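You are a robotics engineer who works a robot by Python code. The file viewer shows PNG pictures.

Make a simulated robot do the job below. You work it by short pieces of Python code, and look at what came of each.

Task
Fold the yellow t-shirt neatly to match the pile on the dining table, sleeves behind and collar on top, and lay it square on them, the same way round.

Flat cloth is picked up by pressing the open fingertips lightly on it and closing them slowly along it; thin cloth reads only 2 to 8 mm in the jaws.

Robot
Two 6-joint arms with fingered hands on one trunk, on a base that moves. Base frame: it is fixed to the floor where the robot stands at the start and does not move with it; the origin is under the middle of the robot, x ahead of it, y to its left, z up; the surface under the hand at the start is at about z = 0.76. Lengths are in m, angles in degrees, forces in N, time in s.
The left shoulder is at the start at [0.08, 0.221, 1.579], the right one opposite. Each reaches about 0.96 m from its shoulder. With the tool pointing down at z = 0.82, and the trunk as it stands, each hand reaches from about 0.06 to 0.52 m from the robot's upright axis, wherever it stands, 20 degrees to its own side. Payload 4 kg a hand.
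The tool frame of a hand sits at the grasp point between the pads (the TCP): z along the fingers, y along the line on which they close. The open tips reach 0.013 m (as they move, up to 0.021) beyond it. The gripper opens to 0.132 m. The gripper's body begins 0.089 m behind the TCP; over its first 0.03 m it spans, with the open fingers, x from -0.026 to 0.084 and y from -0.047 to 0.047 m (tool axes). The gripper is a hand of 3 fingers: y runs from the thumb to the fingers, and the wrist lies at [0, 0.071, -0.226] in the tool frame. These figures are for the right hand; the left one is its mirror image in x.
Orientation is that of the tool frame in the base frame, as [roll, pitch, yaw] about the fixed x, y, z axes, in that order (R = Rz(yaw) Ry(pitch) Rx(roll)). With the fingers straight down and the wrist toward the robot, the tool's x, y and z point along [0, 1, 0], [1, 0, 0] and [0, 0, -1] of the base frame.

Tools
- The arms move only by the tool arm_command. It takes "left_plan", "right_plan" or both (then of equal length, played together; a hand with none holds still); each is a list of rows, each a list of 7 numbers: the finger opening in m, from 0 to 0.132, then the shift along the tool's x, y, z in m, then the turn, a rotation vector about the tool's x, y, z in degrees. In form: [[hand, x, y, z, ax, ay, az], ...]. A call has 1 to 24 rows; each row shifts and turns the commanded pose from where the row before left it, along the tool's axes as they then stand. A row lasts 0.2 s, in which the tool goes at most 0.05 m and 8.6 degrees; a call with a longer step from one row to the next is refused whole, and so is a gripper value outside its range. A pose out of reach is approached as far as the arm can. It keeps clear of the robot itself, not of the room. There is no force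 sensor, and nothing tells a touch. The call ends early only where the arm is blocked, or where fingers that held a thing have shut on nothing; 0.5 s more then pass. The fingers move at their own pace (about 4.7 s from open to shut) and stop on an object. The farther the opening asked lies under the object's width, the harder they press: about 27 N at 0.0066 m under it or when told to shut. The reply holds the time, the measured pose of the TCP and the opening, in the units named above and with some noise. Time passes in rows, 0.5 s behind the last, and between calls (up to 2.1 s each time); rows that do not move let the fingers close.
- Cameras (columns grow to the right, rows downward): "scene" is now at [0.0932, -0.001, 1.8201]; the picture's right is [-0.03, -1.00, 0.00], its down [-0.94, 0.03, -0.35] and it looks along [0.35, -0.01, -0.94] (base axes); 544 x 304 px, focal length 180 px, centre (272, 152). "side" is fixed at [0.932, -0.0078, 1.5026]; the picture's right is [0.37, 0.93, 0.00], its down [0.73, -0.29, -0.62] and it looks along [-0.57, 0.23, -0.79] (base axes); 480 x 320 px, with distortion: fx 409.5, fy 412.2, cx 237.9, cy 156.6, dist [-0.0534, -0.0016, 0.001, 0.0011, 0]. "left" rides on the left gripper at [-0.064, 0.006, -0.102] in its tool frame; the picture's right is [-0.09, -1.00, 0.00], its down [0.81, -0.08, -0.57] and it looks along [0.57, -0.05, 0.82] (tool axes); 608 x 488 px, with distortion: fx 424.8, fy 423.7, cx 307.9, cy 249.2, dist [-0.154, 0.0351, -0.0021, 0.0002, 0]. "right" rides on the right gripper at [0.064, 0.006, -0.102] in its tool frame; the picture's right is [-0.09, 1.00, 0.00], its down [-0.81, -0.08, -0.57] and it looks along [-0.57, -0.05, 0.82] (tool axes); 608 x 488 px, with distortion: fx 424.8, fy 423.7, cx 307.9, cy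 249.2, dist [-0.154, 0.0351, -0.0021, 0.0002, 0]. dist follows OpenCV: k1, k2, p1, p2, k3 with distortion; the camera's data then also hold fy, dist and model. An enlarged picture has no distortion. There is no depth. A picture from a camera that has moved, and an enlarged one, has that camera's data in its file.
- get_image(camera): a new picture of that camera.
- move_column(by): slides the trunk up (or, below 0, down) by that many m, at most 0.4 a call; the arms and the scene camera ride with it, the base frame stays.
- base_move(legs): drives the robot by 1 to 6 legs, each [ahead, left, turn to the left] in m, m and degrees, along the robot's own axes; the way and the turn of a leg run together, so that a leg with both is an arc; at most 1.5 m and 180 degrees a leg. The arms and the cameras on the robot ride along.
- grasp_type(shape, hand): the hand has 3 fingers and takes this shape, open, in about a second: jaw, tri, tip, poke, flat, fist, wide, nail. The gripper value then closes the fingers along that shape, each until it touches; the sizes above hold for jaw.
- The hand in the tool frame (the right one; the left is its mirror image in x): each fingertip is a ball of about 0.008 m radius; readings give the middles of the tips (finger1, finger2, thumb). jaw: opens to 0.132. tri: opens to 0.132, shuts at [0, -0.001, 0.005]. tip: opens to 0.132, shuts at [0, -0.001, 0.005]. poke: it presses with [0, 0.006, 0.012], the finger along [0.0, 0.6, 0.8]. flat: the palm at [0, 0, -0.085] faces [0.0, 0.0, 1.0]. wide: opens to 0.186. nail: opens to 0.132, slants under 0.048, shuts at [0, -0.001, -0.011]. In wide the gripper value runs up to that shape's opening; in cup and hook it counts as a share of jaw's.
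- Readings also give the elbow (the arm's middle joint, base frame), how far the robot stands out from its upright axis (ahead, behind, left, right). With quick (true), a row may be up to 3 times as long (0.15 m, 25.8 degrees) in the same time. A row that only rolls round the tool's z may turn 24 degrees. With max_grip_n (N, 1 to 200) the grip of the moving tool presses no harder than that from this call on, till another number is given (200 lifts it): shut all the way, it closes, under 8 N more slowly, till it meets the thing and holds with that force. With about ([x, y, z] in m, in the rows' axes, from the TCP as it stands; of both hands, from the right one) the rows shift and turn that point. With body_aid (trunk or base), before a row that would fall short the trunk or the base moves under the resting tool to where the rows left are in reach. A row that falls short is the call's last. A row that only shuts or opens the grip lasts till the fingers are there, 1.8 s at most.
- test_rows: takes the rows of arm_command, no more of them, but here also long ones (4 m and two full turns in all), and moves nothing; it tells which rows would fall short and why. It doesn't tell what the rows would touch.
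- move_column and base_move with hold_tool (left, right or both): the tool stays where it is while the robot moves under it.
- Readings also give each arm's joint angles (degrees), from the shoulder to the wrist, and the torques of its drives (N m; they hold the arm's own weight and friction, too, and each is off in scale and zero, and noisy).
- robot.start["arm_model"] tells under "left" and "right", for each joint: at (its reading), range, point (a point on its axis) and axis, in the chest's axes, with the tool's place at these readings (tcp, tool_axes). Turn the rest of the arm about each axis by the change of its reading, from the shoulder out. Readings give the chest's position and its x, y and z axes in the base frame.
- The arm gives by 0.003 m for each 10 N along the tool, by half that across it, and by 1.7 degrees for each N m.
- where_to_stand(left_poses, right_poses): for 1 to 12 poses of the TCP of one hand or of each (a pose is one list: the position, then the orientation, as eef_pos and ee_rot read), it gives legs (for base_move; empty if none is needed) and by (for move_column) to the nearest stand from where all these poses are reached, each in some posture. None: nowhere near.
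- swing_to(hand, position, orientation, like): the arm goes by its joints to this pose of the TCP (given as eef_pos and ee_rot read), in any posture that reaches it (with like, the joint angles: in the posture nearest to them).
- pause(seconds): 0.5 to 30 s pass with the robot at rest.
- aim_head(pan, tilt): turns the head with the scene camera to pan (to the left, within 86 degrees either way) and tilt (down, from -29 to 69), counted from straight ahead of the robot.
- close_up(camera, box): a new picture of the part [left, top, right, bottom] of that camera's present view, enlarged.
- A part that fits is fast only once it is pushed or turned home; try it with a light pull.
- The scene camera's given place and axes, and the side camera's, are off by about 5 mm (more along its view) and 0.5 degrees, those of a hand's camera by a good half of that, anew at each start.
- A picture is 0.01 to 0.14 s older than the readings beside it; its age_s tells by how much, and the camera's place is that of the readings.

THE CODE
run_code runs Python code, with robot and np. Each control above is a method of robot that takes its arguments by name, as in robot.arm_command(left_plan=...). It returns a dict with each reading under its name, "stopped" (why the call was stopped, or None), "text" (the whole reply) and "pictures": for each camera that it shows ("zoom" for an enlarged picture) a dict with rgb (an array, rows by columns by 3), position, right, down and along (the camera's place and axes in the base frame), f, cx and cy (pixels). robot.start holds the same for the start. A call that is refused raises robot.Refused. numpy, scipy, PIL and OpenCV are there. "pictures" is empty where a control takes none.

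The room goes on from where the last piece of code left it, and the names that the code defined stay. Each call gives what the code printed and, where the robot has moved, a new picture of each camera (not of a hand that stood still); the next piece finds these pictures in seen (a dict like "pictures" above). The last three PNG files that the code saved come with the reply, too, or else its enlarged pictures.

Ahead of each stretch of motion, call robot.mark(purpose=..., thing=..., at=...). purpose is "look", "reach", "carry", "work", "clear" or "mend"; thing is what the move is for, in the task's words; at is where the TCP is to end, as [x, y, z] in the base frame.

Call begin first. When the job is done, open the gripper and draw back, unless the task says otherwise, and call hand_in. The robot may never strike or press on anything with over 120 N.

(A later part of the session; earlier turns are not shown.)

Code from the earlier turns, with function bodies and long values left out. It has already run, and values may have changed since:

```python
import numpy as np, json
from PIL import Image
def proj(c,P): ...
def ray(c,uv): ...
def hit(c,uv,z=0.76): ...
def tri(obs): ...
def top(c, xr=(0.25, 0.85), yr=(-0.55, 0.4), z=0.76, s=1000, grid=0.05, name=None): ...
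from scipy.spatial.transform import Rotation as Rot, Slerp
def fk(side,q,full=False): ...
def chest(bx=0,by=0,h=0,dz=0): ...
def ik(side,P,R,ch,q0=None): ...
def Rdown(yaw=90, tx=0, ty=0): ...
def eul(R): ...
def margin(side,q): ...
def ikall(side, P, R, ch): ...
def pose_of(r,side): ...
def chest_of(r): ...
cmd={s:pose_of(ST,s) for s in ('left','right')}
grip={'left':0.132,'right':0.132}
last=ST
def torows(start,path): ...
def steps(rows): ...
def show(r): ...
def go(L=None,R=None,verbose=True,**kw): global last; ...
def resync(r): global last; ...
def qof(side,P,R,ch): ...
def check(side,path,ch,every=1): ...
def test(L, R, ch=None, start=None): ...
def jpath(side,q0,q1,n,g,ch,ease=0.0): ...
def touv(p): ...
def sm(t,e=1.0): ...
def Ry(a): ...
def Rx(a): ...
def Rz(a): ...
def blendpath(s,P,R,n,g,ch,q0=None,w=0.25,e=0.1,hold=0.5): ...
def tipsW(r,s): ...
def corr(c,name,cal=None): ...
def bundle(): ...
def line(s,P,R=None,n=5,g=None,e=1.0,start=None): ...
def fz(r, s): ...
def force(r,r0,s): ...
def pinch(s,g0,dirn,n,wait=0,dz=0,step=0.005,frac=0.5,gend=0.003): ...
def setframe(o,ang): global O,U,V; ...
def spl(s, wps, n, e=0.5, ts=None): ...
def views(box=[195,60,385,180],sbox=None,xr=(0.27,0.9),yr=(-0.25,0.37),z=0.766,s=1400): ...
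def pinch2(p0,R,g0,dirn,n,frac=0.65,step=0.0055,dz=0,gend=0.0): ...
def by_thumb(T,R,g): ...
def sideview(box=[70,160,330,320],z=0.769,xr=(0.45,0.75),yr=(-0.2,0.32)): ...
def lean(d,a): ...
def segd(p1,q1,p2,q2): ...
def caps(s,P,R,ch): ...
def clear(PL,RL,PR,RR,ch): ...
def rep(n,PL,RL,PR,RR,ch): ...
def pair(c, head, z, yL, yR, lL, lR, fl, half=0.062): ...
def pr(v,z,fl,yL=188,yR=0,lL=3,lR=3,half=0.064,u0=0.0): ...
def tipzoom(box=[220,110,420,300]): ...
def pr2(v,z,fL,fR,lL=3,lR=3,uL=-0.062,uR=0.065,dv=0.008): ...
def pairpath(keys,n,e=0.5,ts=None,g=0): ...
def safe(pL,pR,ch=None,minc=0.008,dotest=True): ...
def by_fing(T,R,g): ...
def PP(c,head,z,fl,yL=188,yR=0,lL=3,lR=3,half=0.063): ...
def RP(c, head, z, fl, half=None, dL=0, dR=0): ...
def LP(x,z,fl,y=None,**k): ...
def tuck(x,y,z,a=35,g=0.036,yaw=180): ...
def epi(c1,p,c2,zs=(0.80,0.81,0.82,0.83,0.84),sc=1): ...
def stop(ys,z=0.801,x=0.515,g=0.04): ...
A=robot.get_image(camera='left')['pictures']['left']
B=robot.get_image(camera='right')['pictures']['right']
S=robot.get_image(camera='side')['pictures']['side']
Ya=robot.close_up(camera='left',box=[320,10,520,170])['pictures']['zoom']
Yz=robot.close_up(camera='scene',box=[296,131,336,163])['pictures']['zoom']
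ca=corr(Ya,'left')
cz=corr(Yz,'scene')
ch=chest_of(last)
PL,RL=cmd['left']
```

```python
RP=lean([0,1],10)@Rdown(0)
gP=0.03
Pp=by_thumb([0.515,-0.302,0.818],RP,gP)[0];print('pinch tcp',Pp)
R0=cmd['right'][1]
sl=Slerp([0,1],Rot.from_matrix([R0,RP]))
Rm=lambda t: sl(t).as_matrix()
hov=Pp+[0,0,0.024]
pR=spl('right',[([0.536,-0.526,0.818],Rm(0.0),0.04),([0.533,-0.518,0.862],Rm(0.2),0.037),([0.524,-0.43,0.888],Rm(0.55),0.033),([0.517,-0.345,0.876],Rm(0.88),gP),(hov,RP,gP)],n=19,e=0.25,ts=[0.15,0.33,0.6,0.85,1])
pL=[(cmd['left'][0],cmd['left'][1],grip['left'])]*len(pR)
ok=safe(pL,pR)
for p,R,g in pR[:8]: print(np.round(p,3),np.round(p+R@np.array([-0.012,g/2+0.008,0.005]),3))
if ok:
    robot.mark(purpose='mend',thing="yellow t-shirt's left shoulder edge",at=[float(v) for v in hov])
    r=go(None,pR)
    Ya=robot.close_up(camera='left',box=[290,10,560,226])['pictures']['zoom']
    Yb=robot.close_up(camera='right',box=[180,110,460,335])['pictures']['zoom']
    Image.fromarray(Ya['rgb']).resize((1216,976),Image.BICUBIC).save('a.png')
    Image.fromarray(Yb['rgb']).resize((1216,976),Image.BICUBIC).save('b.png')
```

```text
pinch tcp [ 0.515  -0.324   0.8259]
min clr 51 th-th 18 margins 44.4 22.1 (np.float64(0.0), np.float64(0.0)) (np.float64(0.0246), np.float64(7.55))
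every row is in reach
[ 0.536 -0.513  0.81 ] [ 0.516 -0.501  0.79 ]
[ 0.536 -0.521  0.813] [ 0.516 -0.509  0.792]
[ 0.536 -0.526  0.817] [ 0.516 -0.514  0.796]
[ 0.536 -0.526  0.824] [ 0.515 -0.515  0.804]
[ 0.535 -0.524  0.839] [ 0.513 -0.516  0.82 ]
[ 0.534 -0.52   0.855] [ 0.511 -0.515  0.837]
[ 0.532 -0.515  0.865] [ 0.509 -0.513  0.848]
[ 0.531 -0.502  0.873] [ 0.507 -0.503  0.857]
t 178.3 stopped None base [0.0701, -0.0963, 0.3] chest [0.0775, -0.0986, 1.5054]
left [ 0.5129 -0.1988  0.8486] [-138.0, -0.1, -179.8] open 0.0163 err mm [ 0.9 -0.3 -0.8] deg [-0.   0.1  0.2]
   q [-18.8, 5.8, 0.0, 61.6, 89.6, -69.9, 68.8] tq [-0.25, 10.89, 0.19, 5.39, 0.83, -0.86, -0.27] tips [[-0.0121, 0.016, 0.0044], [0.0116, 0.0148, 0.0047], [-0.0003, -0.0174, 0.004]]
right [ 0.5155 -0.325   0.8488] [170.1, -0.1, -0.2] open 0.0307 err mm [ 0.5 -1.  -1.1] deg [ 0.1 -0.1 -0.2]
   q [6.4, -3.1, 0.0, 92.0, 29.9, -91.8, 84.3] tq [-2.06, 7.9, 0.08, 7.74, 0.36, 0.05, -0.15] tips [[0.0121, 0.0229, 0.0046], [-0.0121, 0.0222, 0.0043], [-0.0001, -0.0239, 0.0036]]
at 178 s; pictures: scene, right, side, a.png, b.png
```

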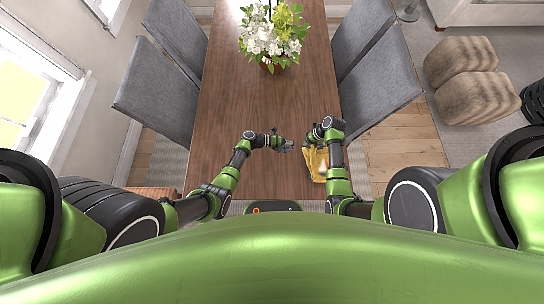

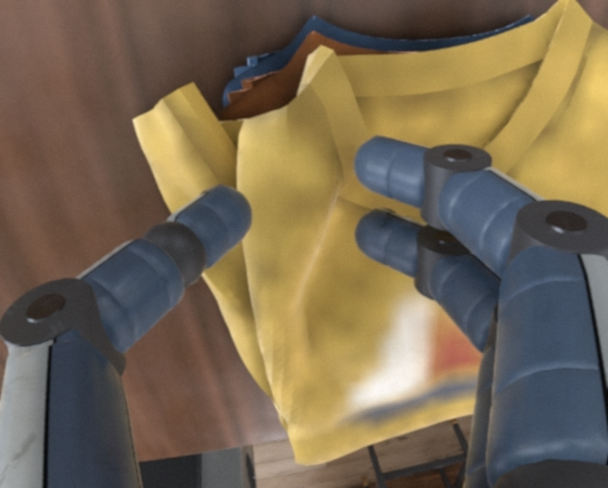

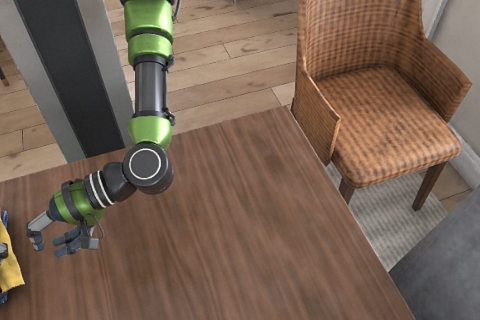

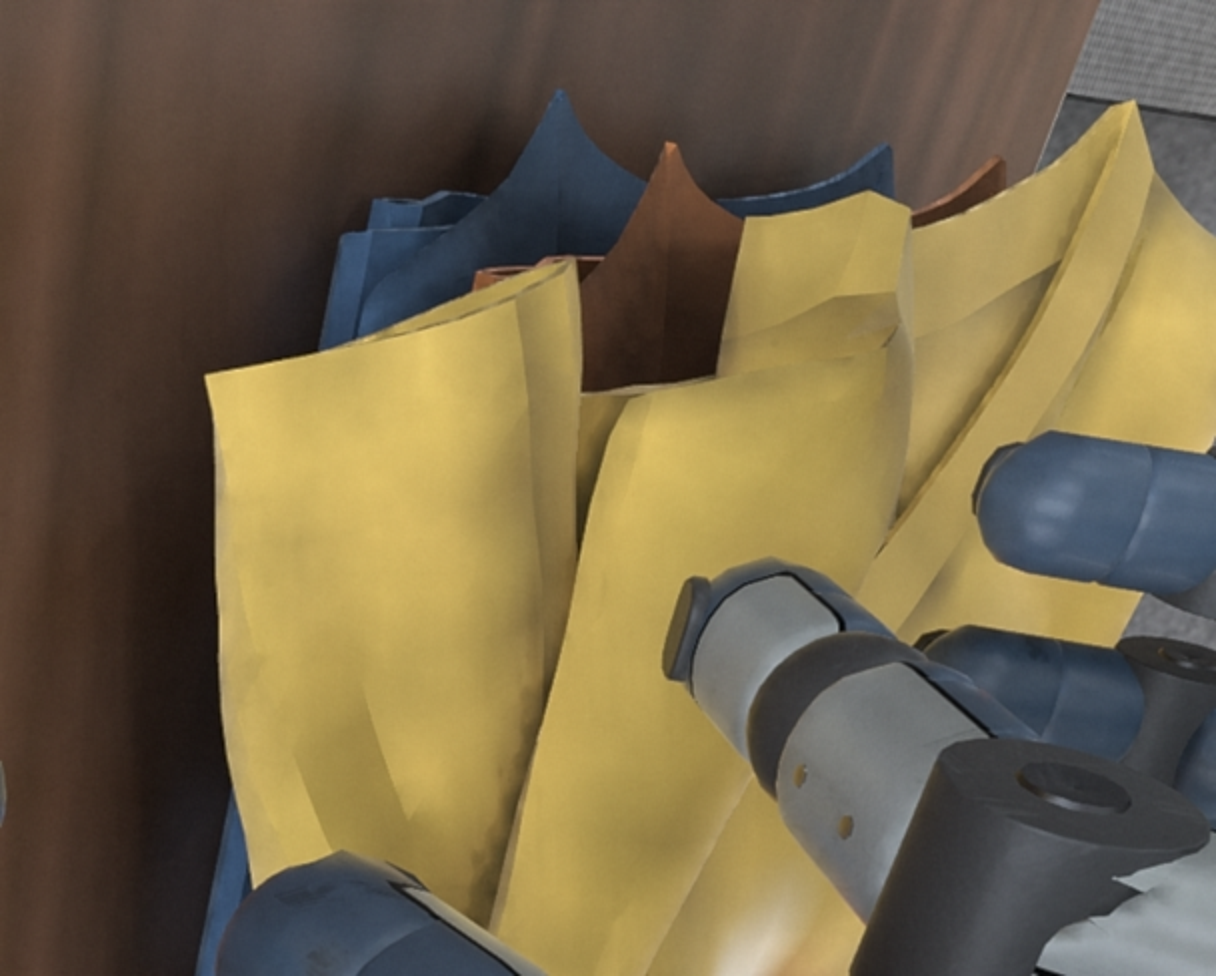

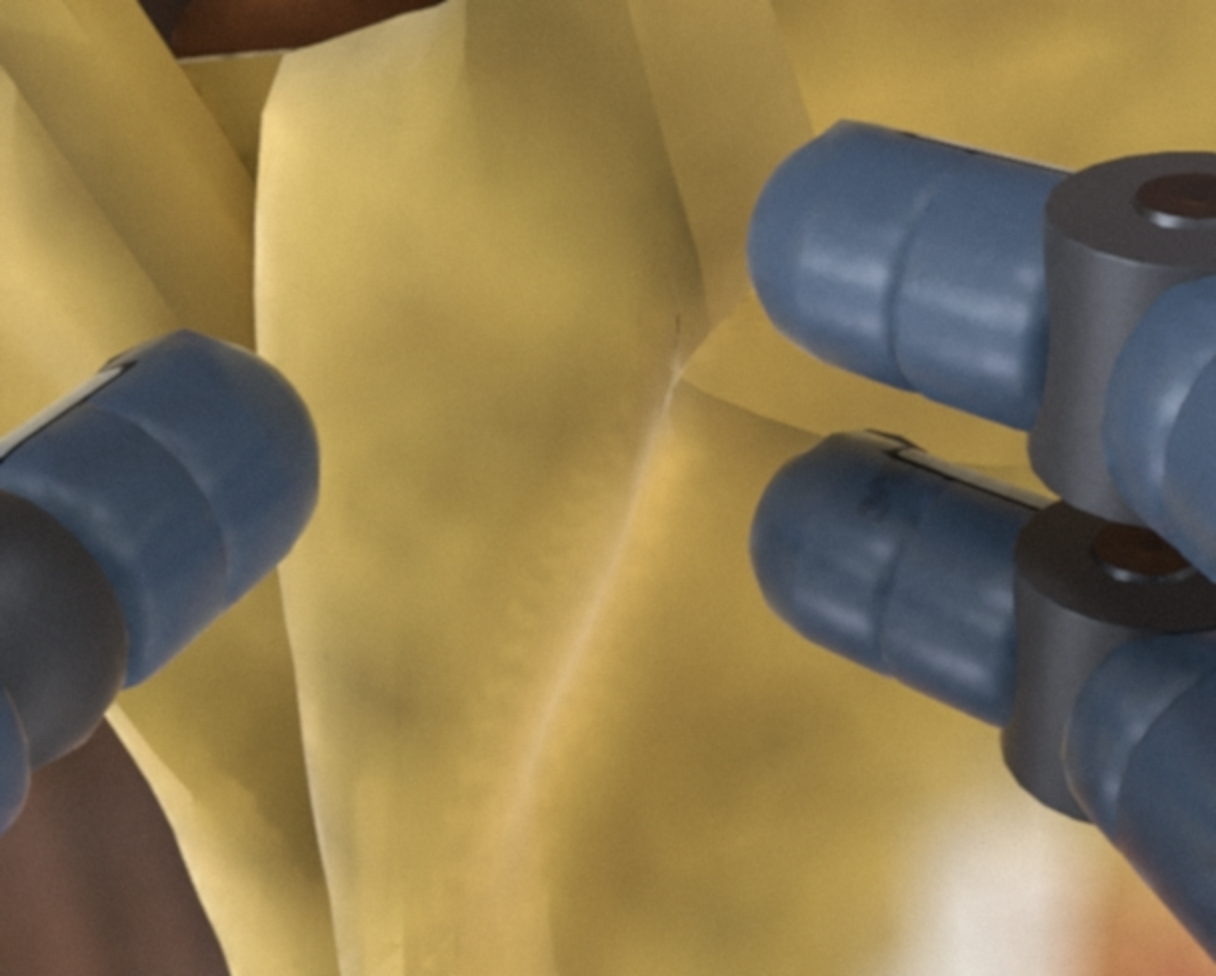

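```python
ca=corr(Ya,'left');cb=corr(Yb,'right');cr=corr(r['pictures']['right'],'right')
for n,a,c,b in [('flap corner',(575,258),cr,(193,83)),('crease corner',(206,375),cr,(134,120)),('collar tip',(868,192),cr,(322,45)),('shoulder',(633,398),cb,(283/2,55/2)),('edge v',(610,435),cb,(262/2,112/2)),('flap ridge',(516,302),cr,(163,98)),('orange tip',(670,143),cr,(314,31)),('blue tip',(560,90),cr,(315,16))]:
    P,e=tri([(ca,np.array(a)/2),(c,np.array(b))]);print(n,np.round(P,4),e)
def curve3(c1,pts1,c2,pts2):
    pts2=np.array(pts2,float);d=np.r_[0,np.cumsum(np.linalg.norm(np.diff(pts2,axis=0),axis=1))];t=np.linspace(0,d[-1],300)
    q=np.stack([np.interp(t,d,pts2[:,0]),np.interp(t,d,pts2[:,1])],1)
    for a in pts1:
        best=min(((np.abs(np.array(e)).sum(),P) for P,e in (tri([(c1,np.array(a,float)),(c2,b)]) for b in q)),key=lambda x:x[0])
        print(a,np.round(best[1],4),round(best[0],1))
print('top edge');curve3(ca,np.array([(595,490),(578,580),(548,700),(520,820),(495,930)])/2,cb,np.array([(262,112),(254,300),(278,560),(300,720),(340,975)])/2)
```

```text
Traceback (most recent call last):
  File "code87", line 2, in <module>
    ca=corr(Ya,'left');cb=corr(Yb,'right');cr=corr(r['pictures']['right'],'right')
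                                                   ~~~~~~~~~~~~~^^^^^^^^^
KeyError: 'right'
at 178 s; pictures: none, as the robot has not moved
```

```python
cr=corr(robot.get_image(camera='right')['pictures']['right'],'right')
for n,a,c,b in [('flap corner',(575,258),cr,(193,83)),('crease corner',(206,375),cr,(134,120)),('collar tip',(868,192),cr,(322,45)),('shoulder',(633,398),cb,(283/2,55/2)),('edge v',(610,435),cb,(262/2,112/2)),('flap ridge',(516,302),cr,(163,98)),('orange tip',(670,143),cr,(314,31)),('blue tip',(560,90),cr,(315,16))]:
    P,e=tri([(ca,np.array(a)/2),(c,np.array(b))]);print(n,np.round(P,4),e)
def curve3(c1,pts1,c2,pts2):
    pts2=np.array(pts2,float);d=np.r_[0,np.cumsum(np.linalg.norm(np.diff(pts2,axis=0),axis=1))];t=np.linspace(0,d[-1],300)
    q=np.stack([np.interp(t,d,pts2[:,0]),np.interp(t,d,pts2[:,1])],1)
    for a in pts1:
        best=min(((np.abs(np.array(e)).sum(),P) for P,e in (tri([(c1,np.array(a,float)),(c2,b)]) for b in q)),key=lambda x:x[0])
        print(a,np.round(best[1],4),round(best[0],1))
print('top edge');curve3(ca,np.array([(595,490),(578,580),(548,700),(520,820),(495,930)])/2,cb,np.array([(262,112),(254,300),(278,560),(300,720),(340,975)])/2)
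print('ridge');curve3(ca,np.array([(900,330),(908,420),(890,540),(750,785),(660,940)])/2,cb,np.array([(630,0),(700,270),(680,375),(600,600),(520,780),(490,970)])/2)
print('flap ridge');curve3(ca,np.array([(516,302),(530,460),(542,600),(540,700)])/2,cr,np.array([(163,98),(180,128),(210,180),(235,230)]))
```

```text
flap corner [ 0.5477 -0.2967  0.8113] [array([-0.2,  1.7]), array([-0.2, -1. ])]
crease corner [ 0.5328 -0.2688  0.7872] [array([0. , 1.4]), array([-0.1, -0.7])]
collar tip [ 0.5549 -0.3376  0.8207] [array([ 0.1, -0.5]), array([0. , 0.3])]
shoulder [ 0.5333 -0.3109  0.814 ] [array([-0.,  0.]), array([-0., -0.])]
edge v [ 0.5292 -0.3084  0.8138] [array([-0. ,  0.9]), array([-0.2, -1.3])]
flap ridge [ 0.5446 -0.2863  0.8123] [array([-0. ,  0.3]), array([-0. , -0.2])]
orange tip [ 0.5556 -0.3406  0.7926] [array([ 0.1, -0.5]), array([0. , 0.3])]
blue tip [ 0.5586 -0.3452  0.7719] [array([ 0.1, -0.5]), array([0. , 0.3])]
top edge
[297.5 245. ] [ 0.5236 -0.3071  0.8145] 0.3
[289. 290.] [ 0.5139 -0.3049  0.8167] 0.5
[274. 350.] [ 0.4997 -0.3034  0.8178] 0.3
[260. 410.] [ 0.4844 -0.3021  0.8191] 0.5
[247.5 465. ] [ 0.4693 -0.3011  0.8203] 0.0
ridge
[450. 165.] [ 0.5407 -0.3354  0.8311] 24.5
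[454. 210.] [ 0.5336 -0.3359  0.8348] 0.2
[445. 270.] [ 0.5199 -0.3381  0.8368] 0.5
[375.  392.5] [ 0.4894 -0.328   0.8347] 0.2
[330. 470.] [ 0.4687 -0.3194  0.8338] 0.2
flap ridge
[258. 151.] [ 0.5446 -0.2863  0.8123] 0.5
[265. 230.] [ 0.5289 -0.2914  0.8151] 0.2
[271. 300.] [ 0.5135 -0.2963  0.8178] 0.2
[270. 350.] [ 0.5012 -0.2992  0.8192] 0.2
at 178 s; pictures: none, as the robot has not moved
```

```python
RP=lean([0,1],25)@Rdown(0);gP=0.019
Pp=by_thumb([0.515,-0.2945,0.8165],RP,gP)[0];print('pinch tcp',Pp)
Rh=lean([0,1],21)@Rdown(0)
pR=spl('right',[(by_thumb([0.515,-0.294,0.832],Rh,gP)[0],Rh,gP),(Pp,RP,gP)],n=6,e=0.4,ts=[0.55,1])
pL=[(cmd['left'][0],cmd['left'][1],grip['left'])]*len(pR)
def views(lb=[290,10,560,226],rb=[180,60,460,285]):
    global Ya,Yb
    Ya=robot.close_up(camera='left',box=lb)['pictures']['zoom']
    Yb=robot.close_up(camera='right',box=rb)['pictures']['zoom']
    Image.fromarray(Ya['rgb']).resize((1216,976),Image.BICUBIC).save('a.png')
    Image.fromarray(Yb['rgb']).resize((1216,976),Image.BICUBIC).save('b.png')
if safe(pL,pR):
    r0=last
    robot.mark(purpose='mend',thing="yellow t-shirt's left shoulder edge",at=[float(v) for v in Pp])
    r=go(None,pR);print(np.round(tipsW(r,'right'),4),force(r,r0,'right'))
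    views()
```

```text
pinch tcp [ 0.515  -0.3087  0.8275]
min clr 9 th-palm 5 margins 44.5 23.4 (np.float64(0.0), np.float64(0.0)) (np.float64(0.0064), np.float64(3.93))
every row is in reach
t 180.0 stopped None base [0.0701, -0.0963, 0.3] chest [0.0773, -0.0984, 1.5054]
left [ 0.5128 -0.1987  0.8487] [-138.0, -0.1, -179.8] open 0.0163 err mm [ 0.8 -0.2 -0.7] deg [-0.   0.1  0.2]
   q [-18.8, 5.8, 0.0, 61.6, 89.6, -69.9, 68.8] tq [-0.59, 10.41, 0.12, 5.42, 0.85, -0.86, -0.28] tips [[-0.0121, 0.016, 0.0044], [0.0116, 0.0148, 0.0047], [-0.0003, -0.0174, 0.004]]
right [ 0.5154 -0.309   0.8271] [154.9, 0.1, -0.2] open 0.0192 err mm [ 0.4 -0.3 -0.4] deg [-0.1  0.1 -0.2]
   q [-6.1, -2.3, 0.0, 87.5, 14.9, -83.6, 95.3] tq [-2.25, 7.09, 0.13, 7.78, 0.08, 0.1, -0.12] tips [[0.0127, 0.0185, 0.0052], [-0.0116, 0.0175, 0.0048], [0.0001, -0.0178, 0.0039]]
[[ 0.528  -0.328   0.8302]
 [ 0.5037 -0.3268  0.8302]
 [ 0.5155 -0.2945  0.816 ]] [-0.2  1.2  0.8]
at 180 s; pictures: scene, right, side, a.png, b.png
```

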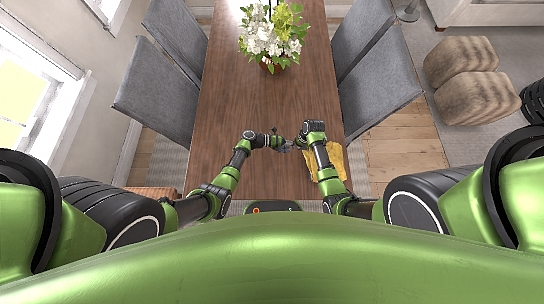

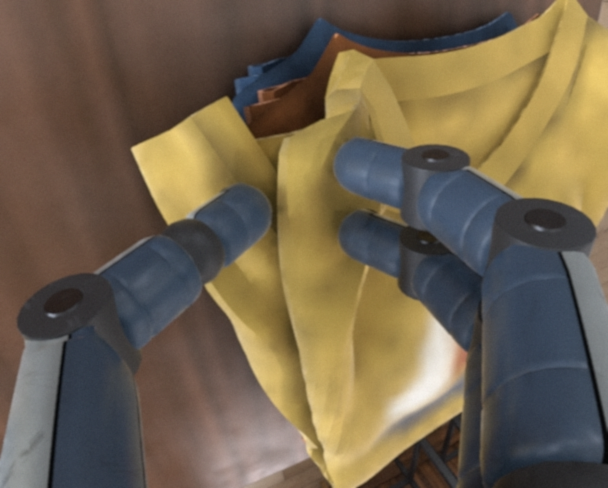

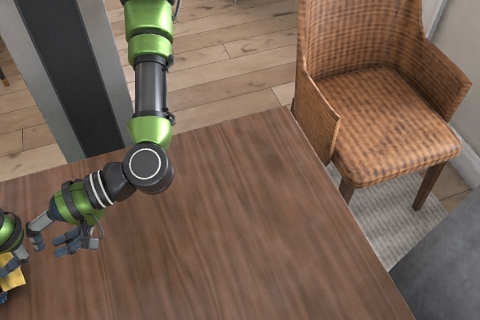

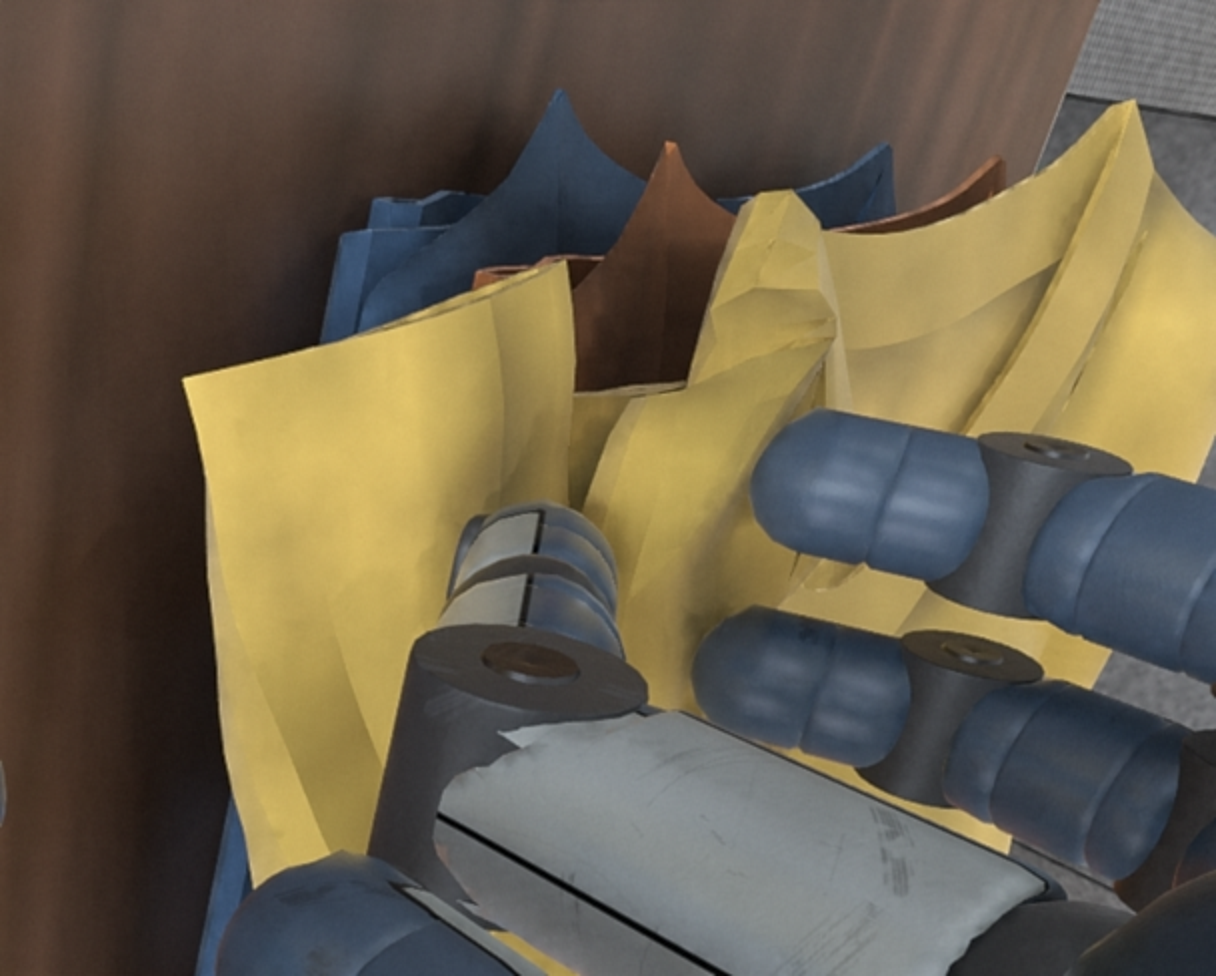

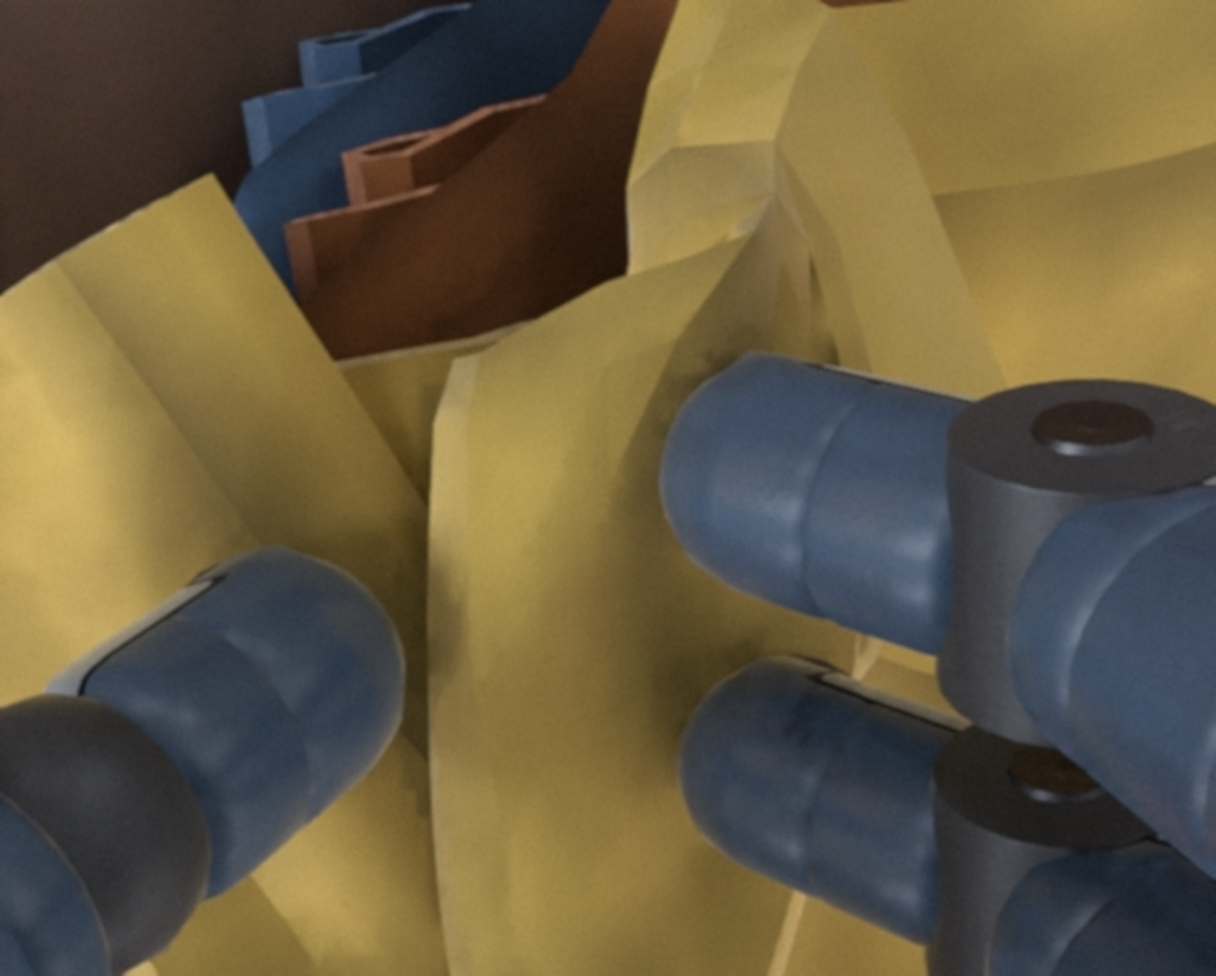

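```python
pR=pinch2(Pp,RP,gP,[0,-1],5,frac=0.22,step=0.005,dz=-0.001)
pR+= [pR[-1]]
robot.mark(purpose='mend',thing="yellow t-shirt's left shoulder edge",at=[0.513,-0.322,0.846])
r=go(None,pR,verbose=False);print(r['right_opening'],np.round(tipsW(r,'right'),4))
R1=lean([0,1],15)@Rdown(0)
pR=line('right',[0.513,-0.322,0.846],R1,n=4,g=0,e=0.5)
r=go(None,pR);print(np.round(tipsW(r,'right'),4))
views()
```

```text
0.0091 [[ 0.5275 -0.3197  0.8269]
 [ 0.5035 -0.3199  0.8263]
 [ 0.5162 -0.3095  0.8253]]
t 183.1 stopped None base [0.0701, -0.0963, 0.3] chest [0.0772, -0.0987, 1.5054]
left [ 0.5128 -0.1988  0.8487] [-138.0, -0.1, -179.8] open 0.0163 err mm [ 0.8 -0.3 -0.7] deg [-0.   0.1  0.2]
   q [-18.8, 5.8, 0.0, 61.5, 89.6, -70.0, 68.8] tq [-0.22, 11.42, -0.21, 5.43, 0.81, -0.74, -0.29] tips [[-0.0121, 0.016, 0.0044], [0.0116, 0.0148, 0.0047], [-0.0003, -0.0174, 0.004]]
right [ 0.5142 -0.3231  0.8454] [165.1, 0.0, -0.1] open 0.0084 err mm [ 1.2 -1.1 -0.6] deg [ 0.1 -0.  -0.1]
   q [2.8, -3.5, 0.0, 92.1, 25.1, -89.6, 87.4] tq [-1.61, 7.03, -0.06, 8.33, 0.39, -0.07, -0.14] tips [[0.0117, 0.0058, 0.0019], [-0.0123, 0.0058, 0.0026], [0.0004, -0.0041, -0.0009]]
[[ 0.5259 -0.3292  0.8451]
 [ 0.5019 -0.3294  0.8444]
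 [ 0.5146 -0.3189  0.8452]]
at 183 s; pictures: scene, right, side, a.png, b.png
```

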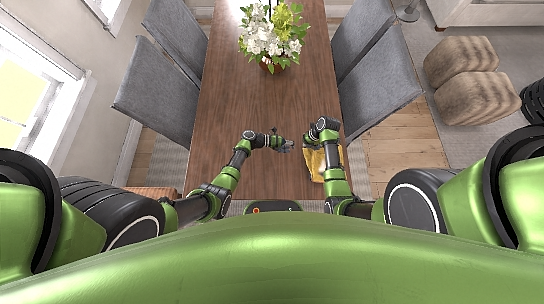

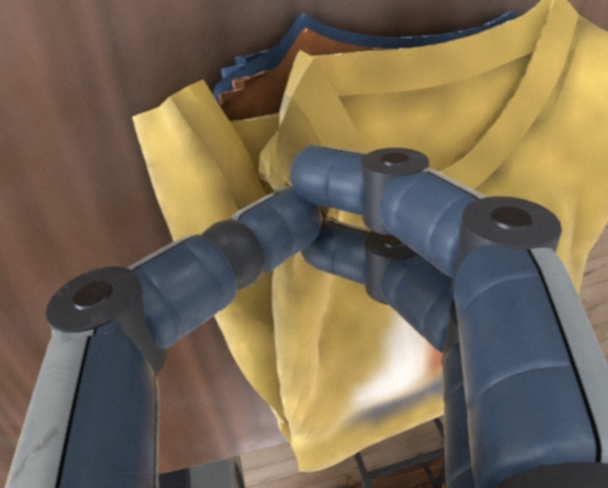

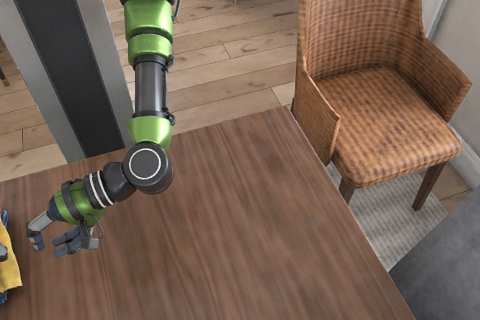

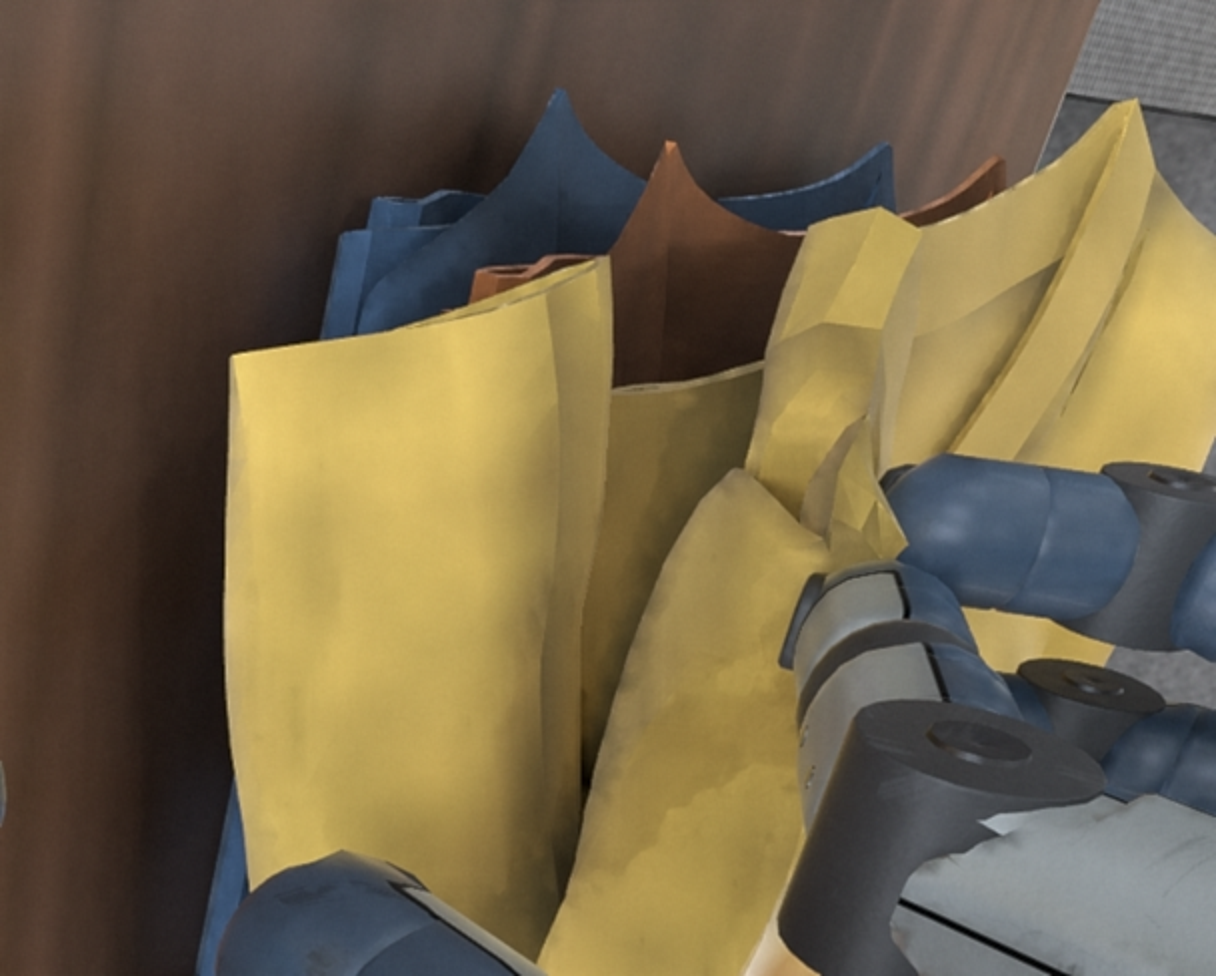

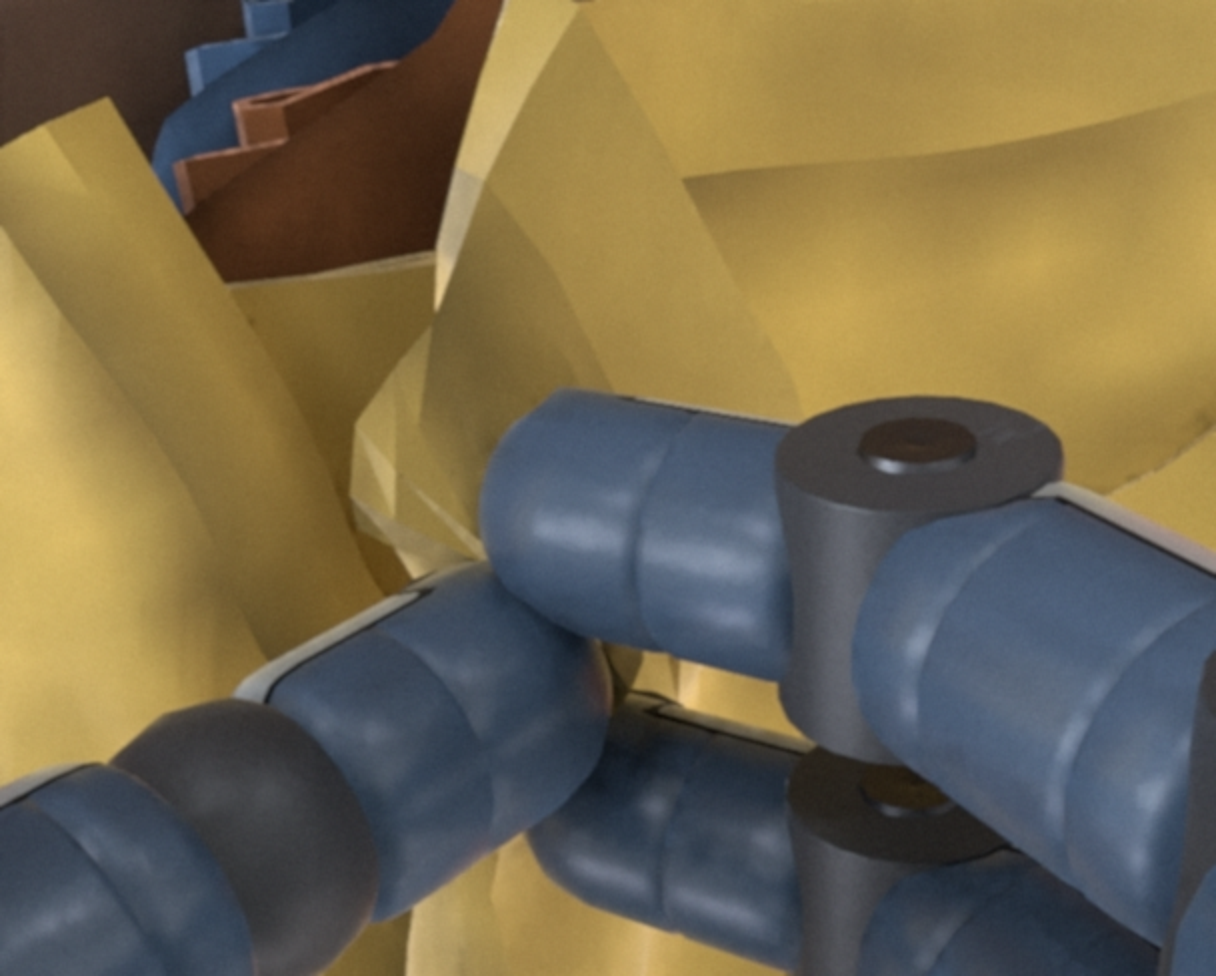

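```python
ch=chest_of(last)
RU=lean([-0.8,-1],25)@Rdown(-15);PU=np.array([0.484,-0.388,0.884])
for y,z in ((-0.335,0.812),(-0.35,0.812)):
    t=tuck(0.515,y,z,a=42,g=0.016);rep('end',t[0],t[1],PU,RU,ch)
R0=cmd['right'][1];sl=Slerp([0,1],Rot.from_matrix([R0,RU]));Rm=lambda t: sl(t).as_matrix()
pR=spl('right',[([0.503,-0.339,0.873],Rm(0.45),0),(PU,RU,0)],n=9,e=0.4,ts=[0.45,1])
pL=[(cmd['left'][0],cmd['left'][1],grip['left'])]*len(pR)
if safe(pL,pR):
    robot.mark(purpose='mend',thing="yellow t-shirt's left shoulder edge",at=[float(v) for v in PU])
    r=go(None,pR)
    views(lb=[290,0,608,255],rb=[0,0,480,385])
    Y=robot.close_up(camera='scene',box=[292,130,358,188])['pictures']['zoom']; top(corr(Y,'scene'),xr=(0.3,0.65),yr=(-0.55,-0.22),z=0.812,s=2500,grid=0.025,name='c.png')
```

```text
end        clr   27 th-th        mL   29 mR   12 [-36  24  31 105 -56  53] [  39   -7   94   62 -103   68]
end        clr   18 th-th        mL   22 mR   12 [-38  28  24 108 -56  50] [  39   -7   94   62 -103   68]
min clr 49 th-th 0 margins 44.4 11.7 (np.float64(0.0), np.float64(0.0)) (np.float64(0.0124), np.float64(5.51))
every row is in reach
t 185.5 stopped None base [0.0701, -0.0963, 0.3] chest [0.077, -0.099, 1.5054]
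left [ 0.5128 -0.199   0.8487] [-138.0, -0.1, -179.8] open 0.0163 err mm [ 0.8 -0.5 -0.7] deg [-0.   0.1  0.2]
   q [-18.8, 5.9, 0.0, 61.5, 89.6, -70.0, 68.8] tq [-0.72, 11.48, 0.5, 5.69, 0.83, -0.66, -0.3] tips [[-0.0121, 0.016, 0.0044], [0.0116, 0.0148, 0.0047], [-0.0003, -0.0174, 0.004]]
right [ 0.4848 -0.389   0.8837] [-157.0, -10.0, -17.2] open 0.0067 err mm [ 0.8 -1.  -0.3] deg [-0.2 -0.2 -0.2]
   q [39.9, -7.5, 0.0, 92.7, 61.3, -103.0, 66.5] tq [-1.62, 6.2, -0.13, 7.38, 0.77, -0.2, -0.16] tips [[0.0127, 0.0067, 0.0036], [-0.0122, 0.0063, 0.003], [-0.0006, -0.003, -0.0017]]
at 186 s; pictures: scene, right, side, a.png, b.png, c.png
```

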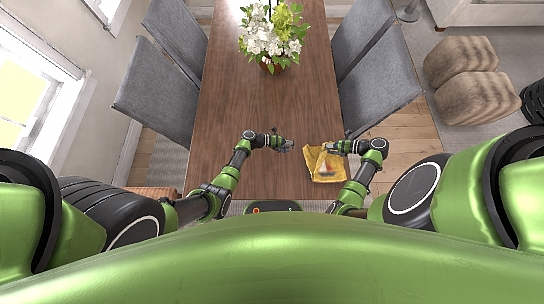

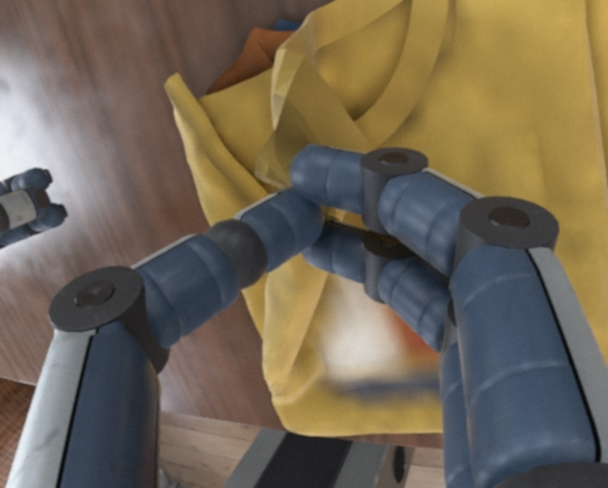

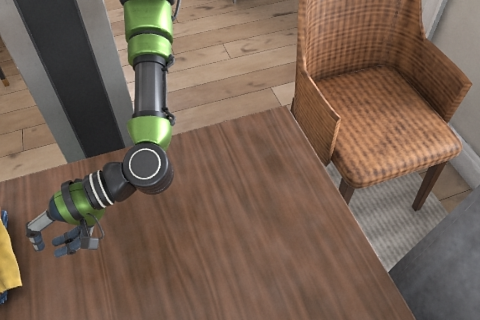

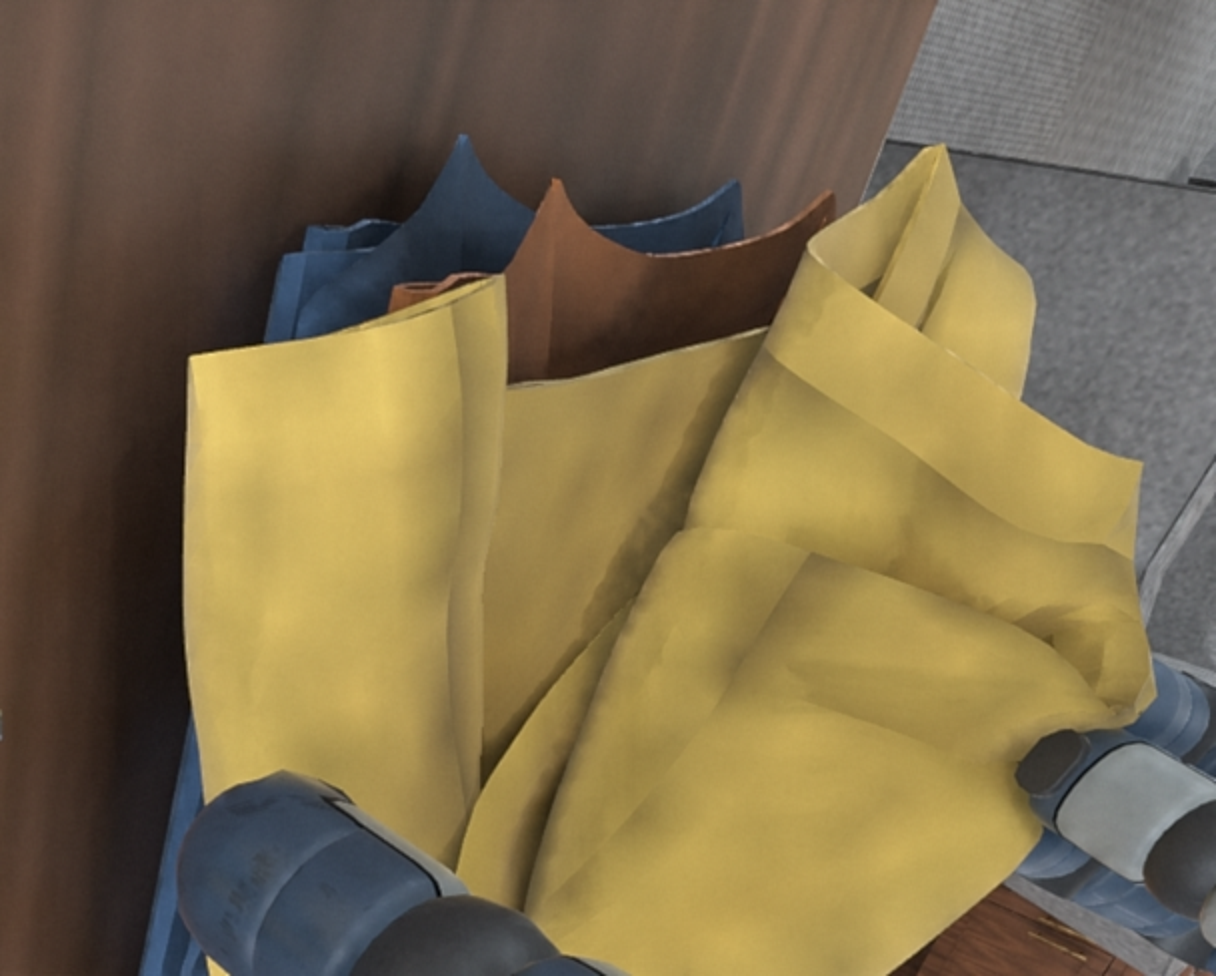

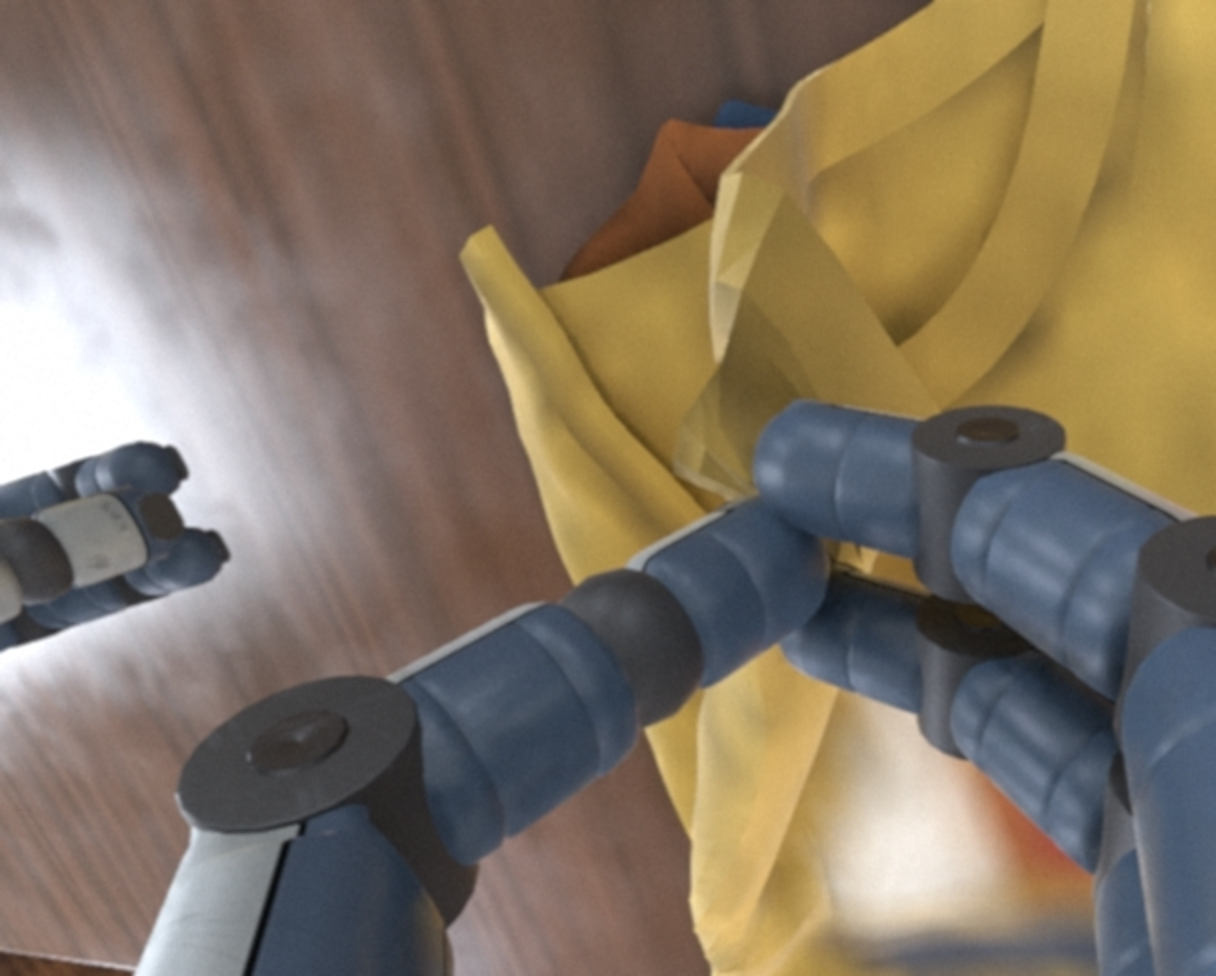

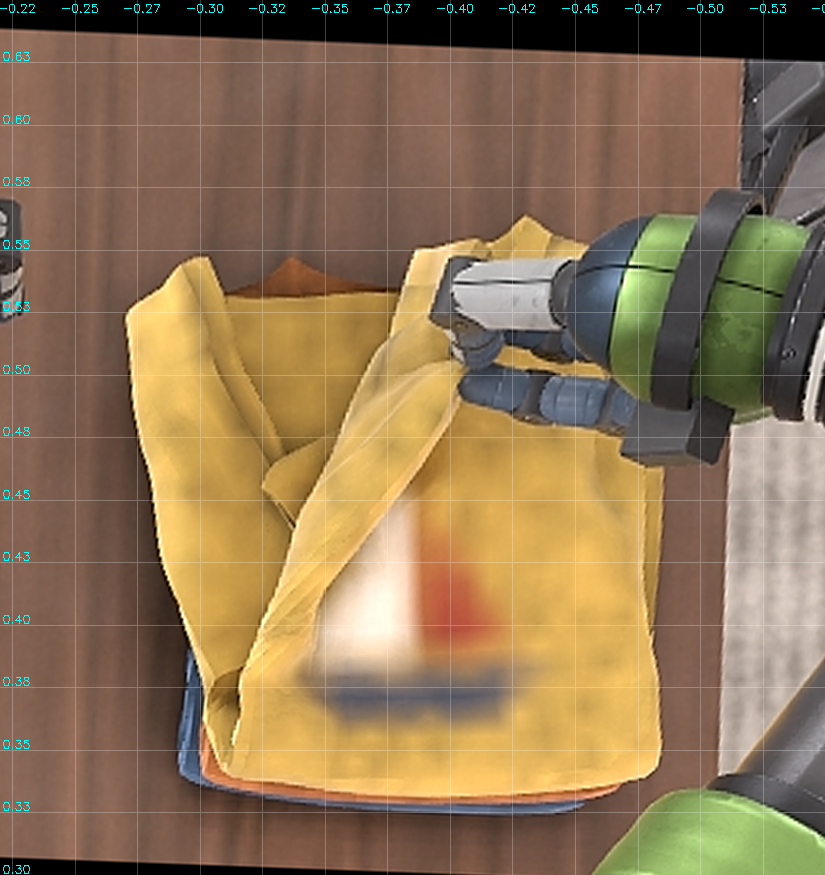

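```python
show(last)
A=corr(robot.get_image(camera='left')['pictures']['left'],'left')
p,R=pose_of(last,'left')
def intool(uv,x):
    d=R.T@ray(A,np.array(uv,float));o=R.T@(A['position']-p);return o+d*(x-o[0])/d[0]
for n,uv,x in [('f1 tip',(272,177),-0.012),('f1 dist joint',(190,172),-0.024),('f1 mid joint',(77,239),-0.025),('th tip',(358,225),0),('th dist joint',(410,266),0),('th mid joint',(540,315),-0.013)]:
    print(n,np.round(intool(uv,x),4))
views(lb=[290,0,608,255],rb=[0,0,480,385])
ca=corr(Ya,'left');cb=corr(Yb,'right')
Yz=robot.close_up(camera='scene',box=[296,131,336,163])['pictures']['zoom'];cz=corr(Yz,'scene')
Image.fromarray(Yz['rgb']).resize((1088,608),Image.BICUBIC).save('c.png')
print('flap corner',tri([(ca,np.array((503,275))/2),(cb,np.array((492,227))/2)]))
print('free edge');curve3(ca,np.array([(506,380),(497,500),(484,620),(480,780)])/2,cb,np.array([(492,227),(540,288),(600,390),(670,470),(720,520)])/2)
ch=chest_of(last);PU,RU=cmd['right']
for a in (25,30,35,42):
    for y in (-0.325,-0.34):
        t=tuck(0.514,y,0.82,a=a,g=0.016);rep('a%d %.3f'%(a,y),t[0],t[1],PU,RU,ch)
```

```text
t 185.5 stopped None base [0.0701, -0.0963, 0.3] chest [0.077, -0.099, 1.5054]
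left [ 0.5128 -0.199   0.8487] [-138.0, -0.1, -179.8] open 0.0163 err mm [ 0.8 -0.5 -0.7] deg [-0.   0.1  0.2]
   q [-18.8, 5.9, 0.0, 61.5, 89.6, -70.0, 68.8] tq [-0.72, 11.48, 0.5, 5.69, 0.83, -0.66, -0.3] tips [[-0.0121, 0.016, 0.0044], [0.0116, 0.0148, 0.0047], [-0.0003, -0.0174, 0.004]]
right [ 0.4848 -0.389   0.8837] [-157.0, -10.0, -17.2] open 0.0067 err mm [ 0.8 -1.  -0.3] deg [-0.2 -0.2 -0.2]
   q [39.9, -7.5, 0.0, 92.7, 61.3, -103.0, 66.5] tq [-1.62, 6.2, -0.13, 7.38, 0.77, -0.2, -0.16] tips [[0.0127, 0.0067, 0.0036], [-0.0122, 0.0063, 0.003], [-0.0006, -0.003, -0.0017]]
f1 tip [-0.012   0.0113  0.0062]
f1 dist joint [-0.024   0.0275 -0.0191]
f1 mid joint [-0.025   0.0391 -0.0479]
th tip [ 0.     -0.0146  0.0039]
th dist joint [ 0.     -0.0266 -0.0144]
th mid joint [-0.013 -0.044 -0.045]
flap corner (array([ 0.547 , -0.3028,  0.8112]), [array([-1.2,  3.2]), array([-0.5, -1.9])])
free edge
[253. 190.] [ 0.5346 -0.3085  0.8122] 0.2
[248.5 250. ] [ 0.5178 -0.3136  0.8127] 0.3
[242. 310.] [ 0.4978 -0.3206  0.8119] 0.1
[240. 390.] [ 0.4702 -0.3326  0.8119] 20.5
a25 -0.325 clr   15 th-th        mL   48 mR   12 [-40  20  50  74 -47  85] [  39   -7   94   62 -103   68]
a25 -0.340 clr    7 th-th        mL   45 mR   12 [-41  22  47  75 -45  84] [  39   -7   94   62 -103   68]
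a30 -0.325 clr   20 th-th        mL   47 mR   12 [-38  19  49  83 -49  78] [  39   -7   94   62 -103   68]
a30 -0.340 clr   10 th-th        mL   43 mR   12 [-40  21  45  84 -47  76] [  39   -7   94   62 -103   68]
a35 -0.325 clr   24 th-th        mL   44 mR   12 [-37  19  46  91 -51  70] [  39   -7   94   62 -103   68]
a35 -0.340 clr   14 th-th        mL   40 mR   12 [-38  21  42  92 -50  68] [  39   -7   94   62 -103   68]
a42 -0.325 clr   29 th-th        mL   37 mR   12 [-35  20  39 101 -56  59] [  39   -7   94   62 -103   68]
a42 -0.340 clr   19 th-th        mL   33 mR   12 [-37  23  35 104 -55  57] [  39   -7   94   62 -103   68]
at 186 s; pictures: a.png, b.png, c.png
```

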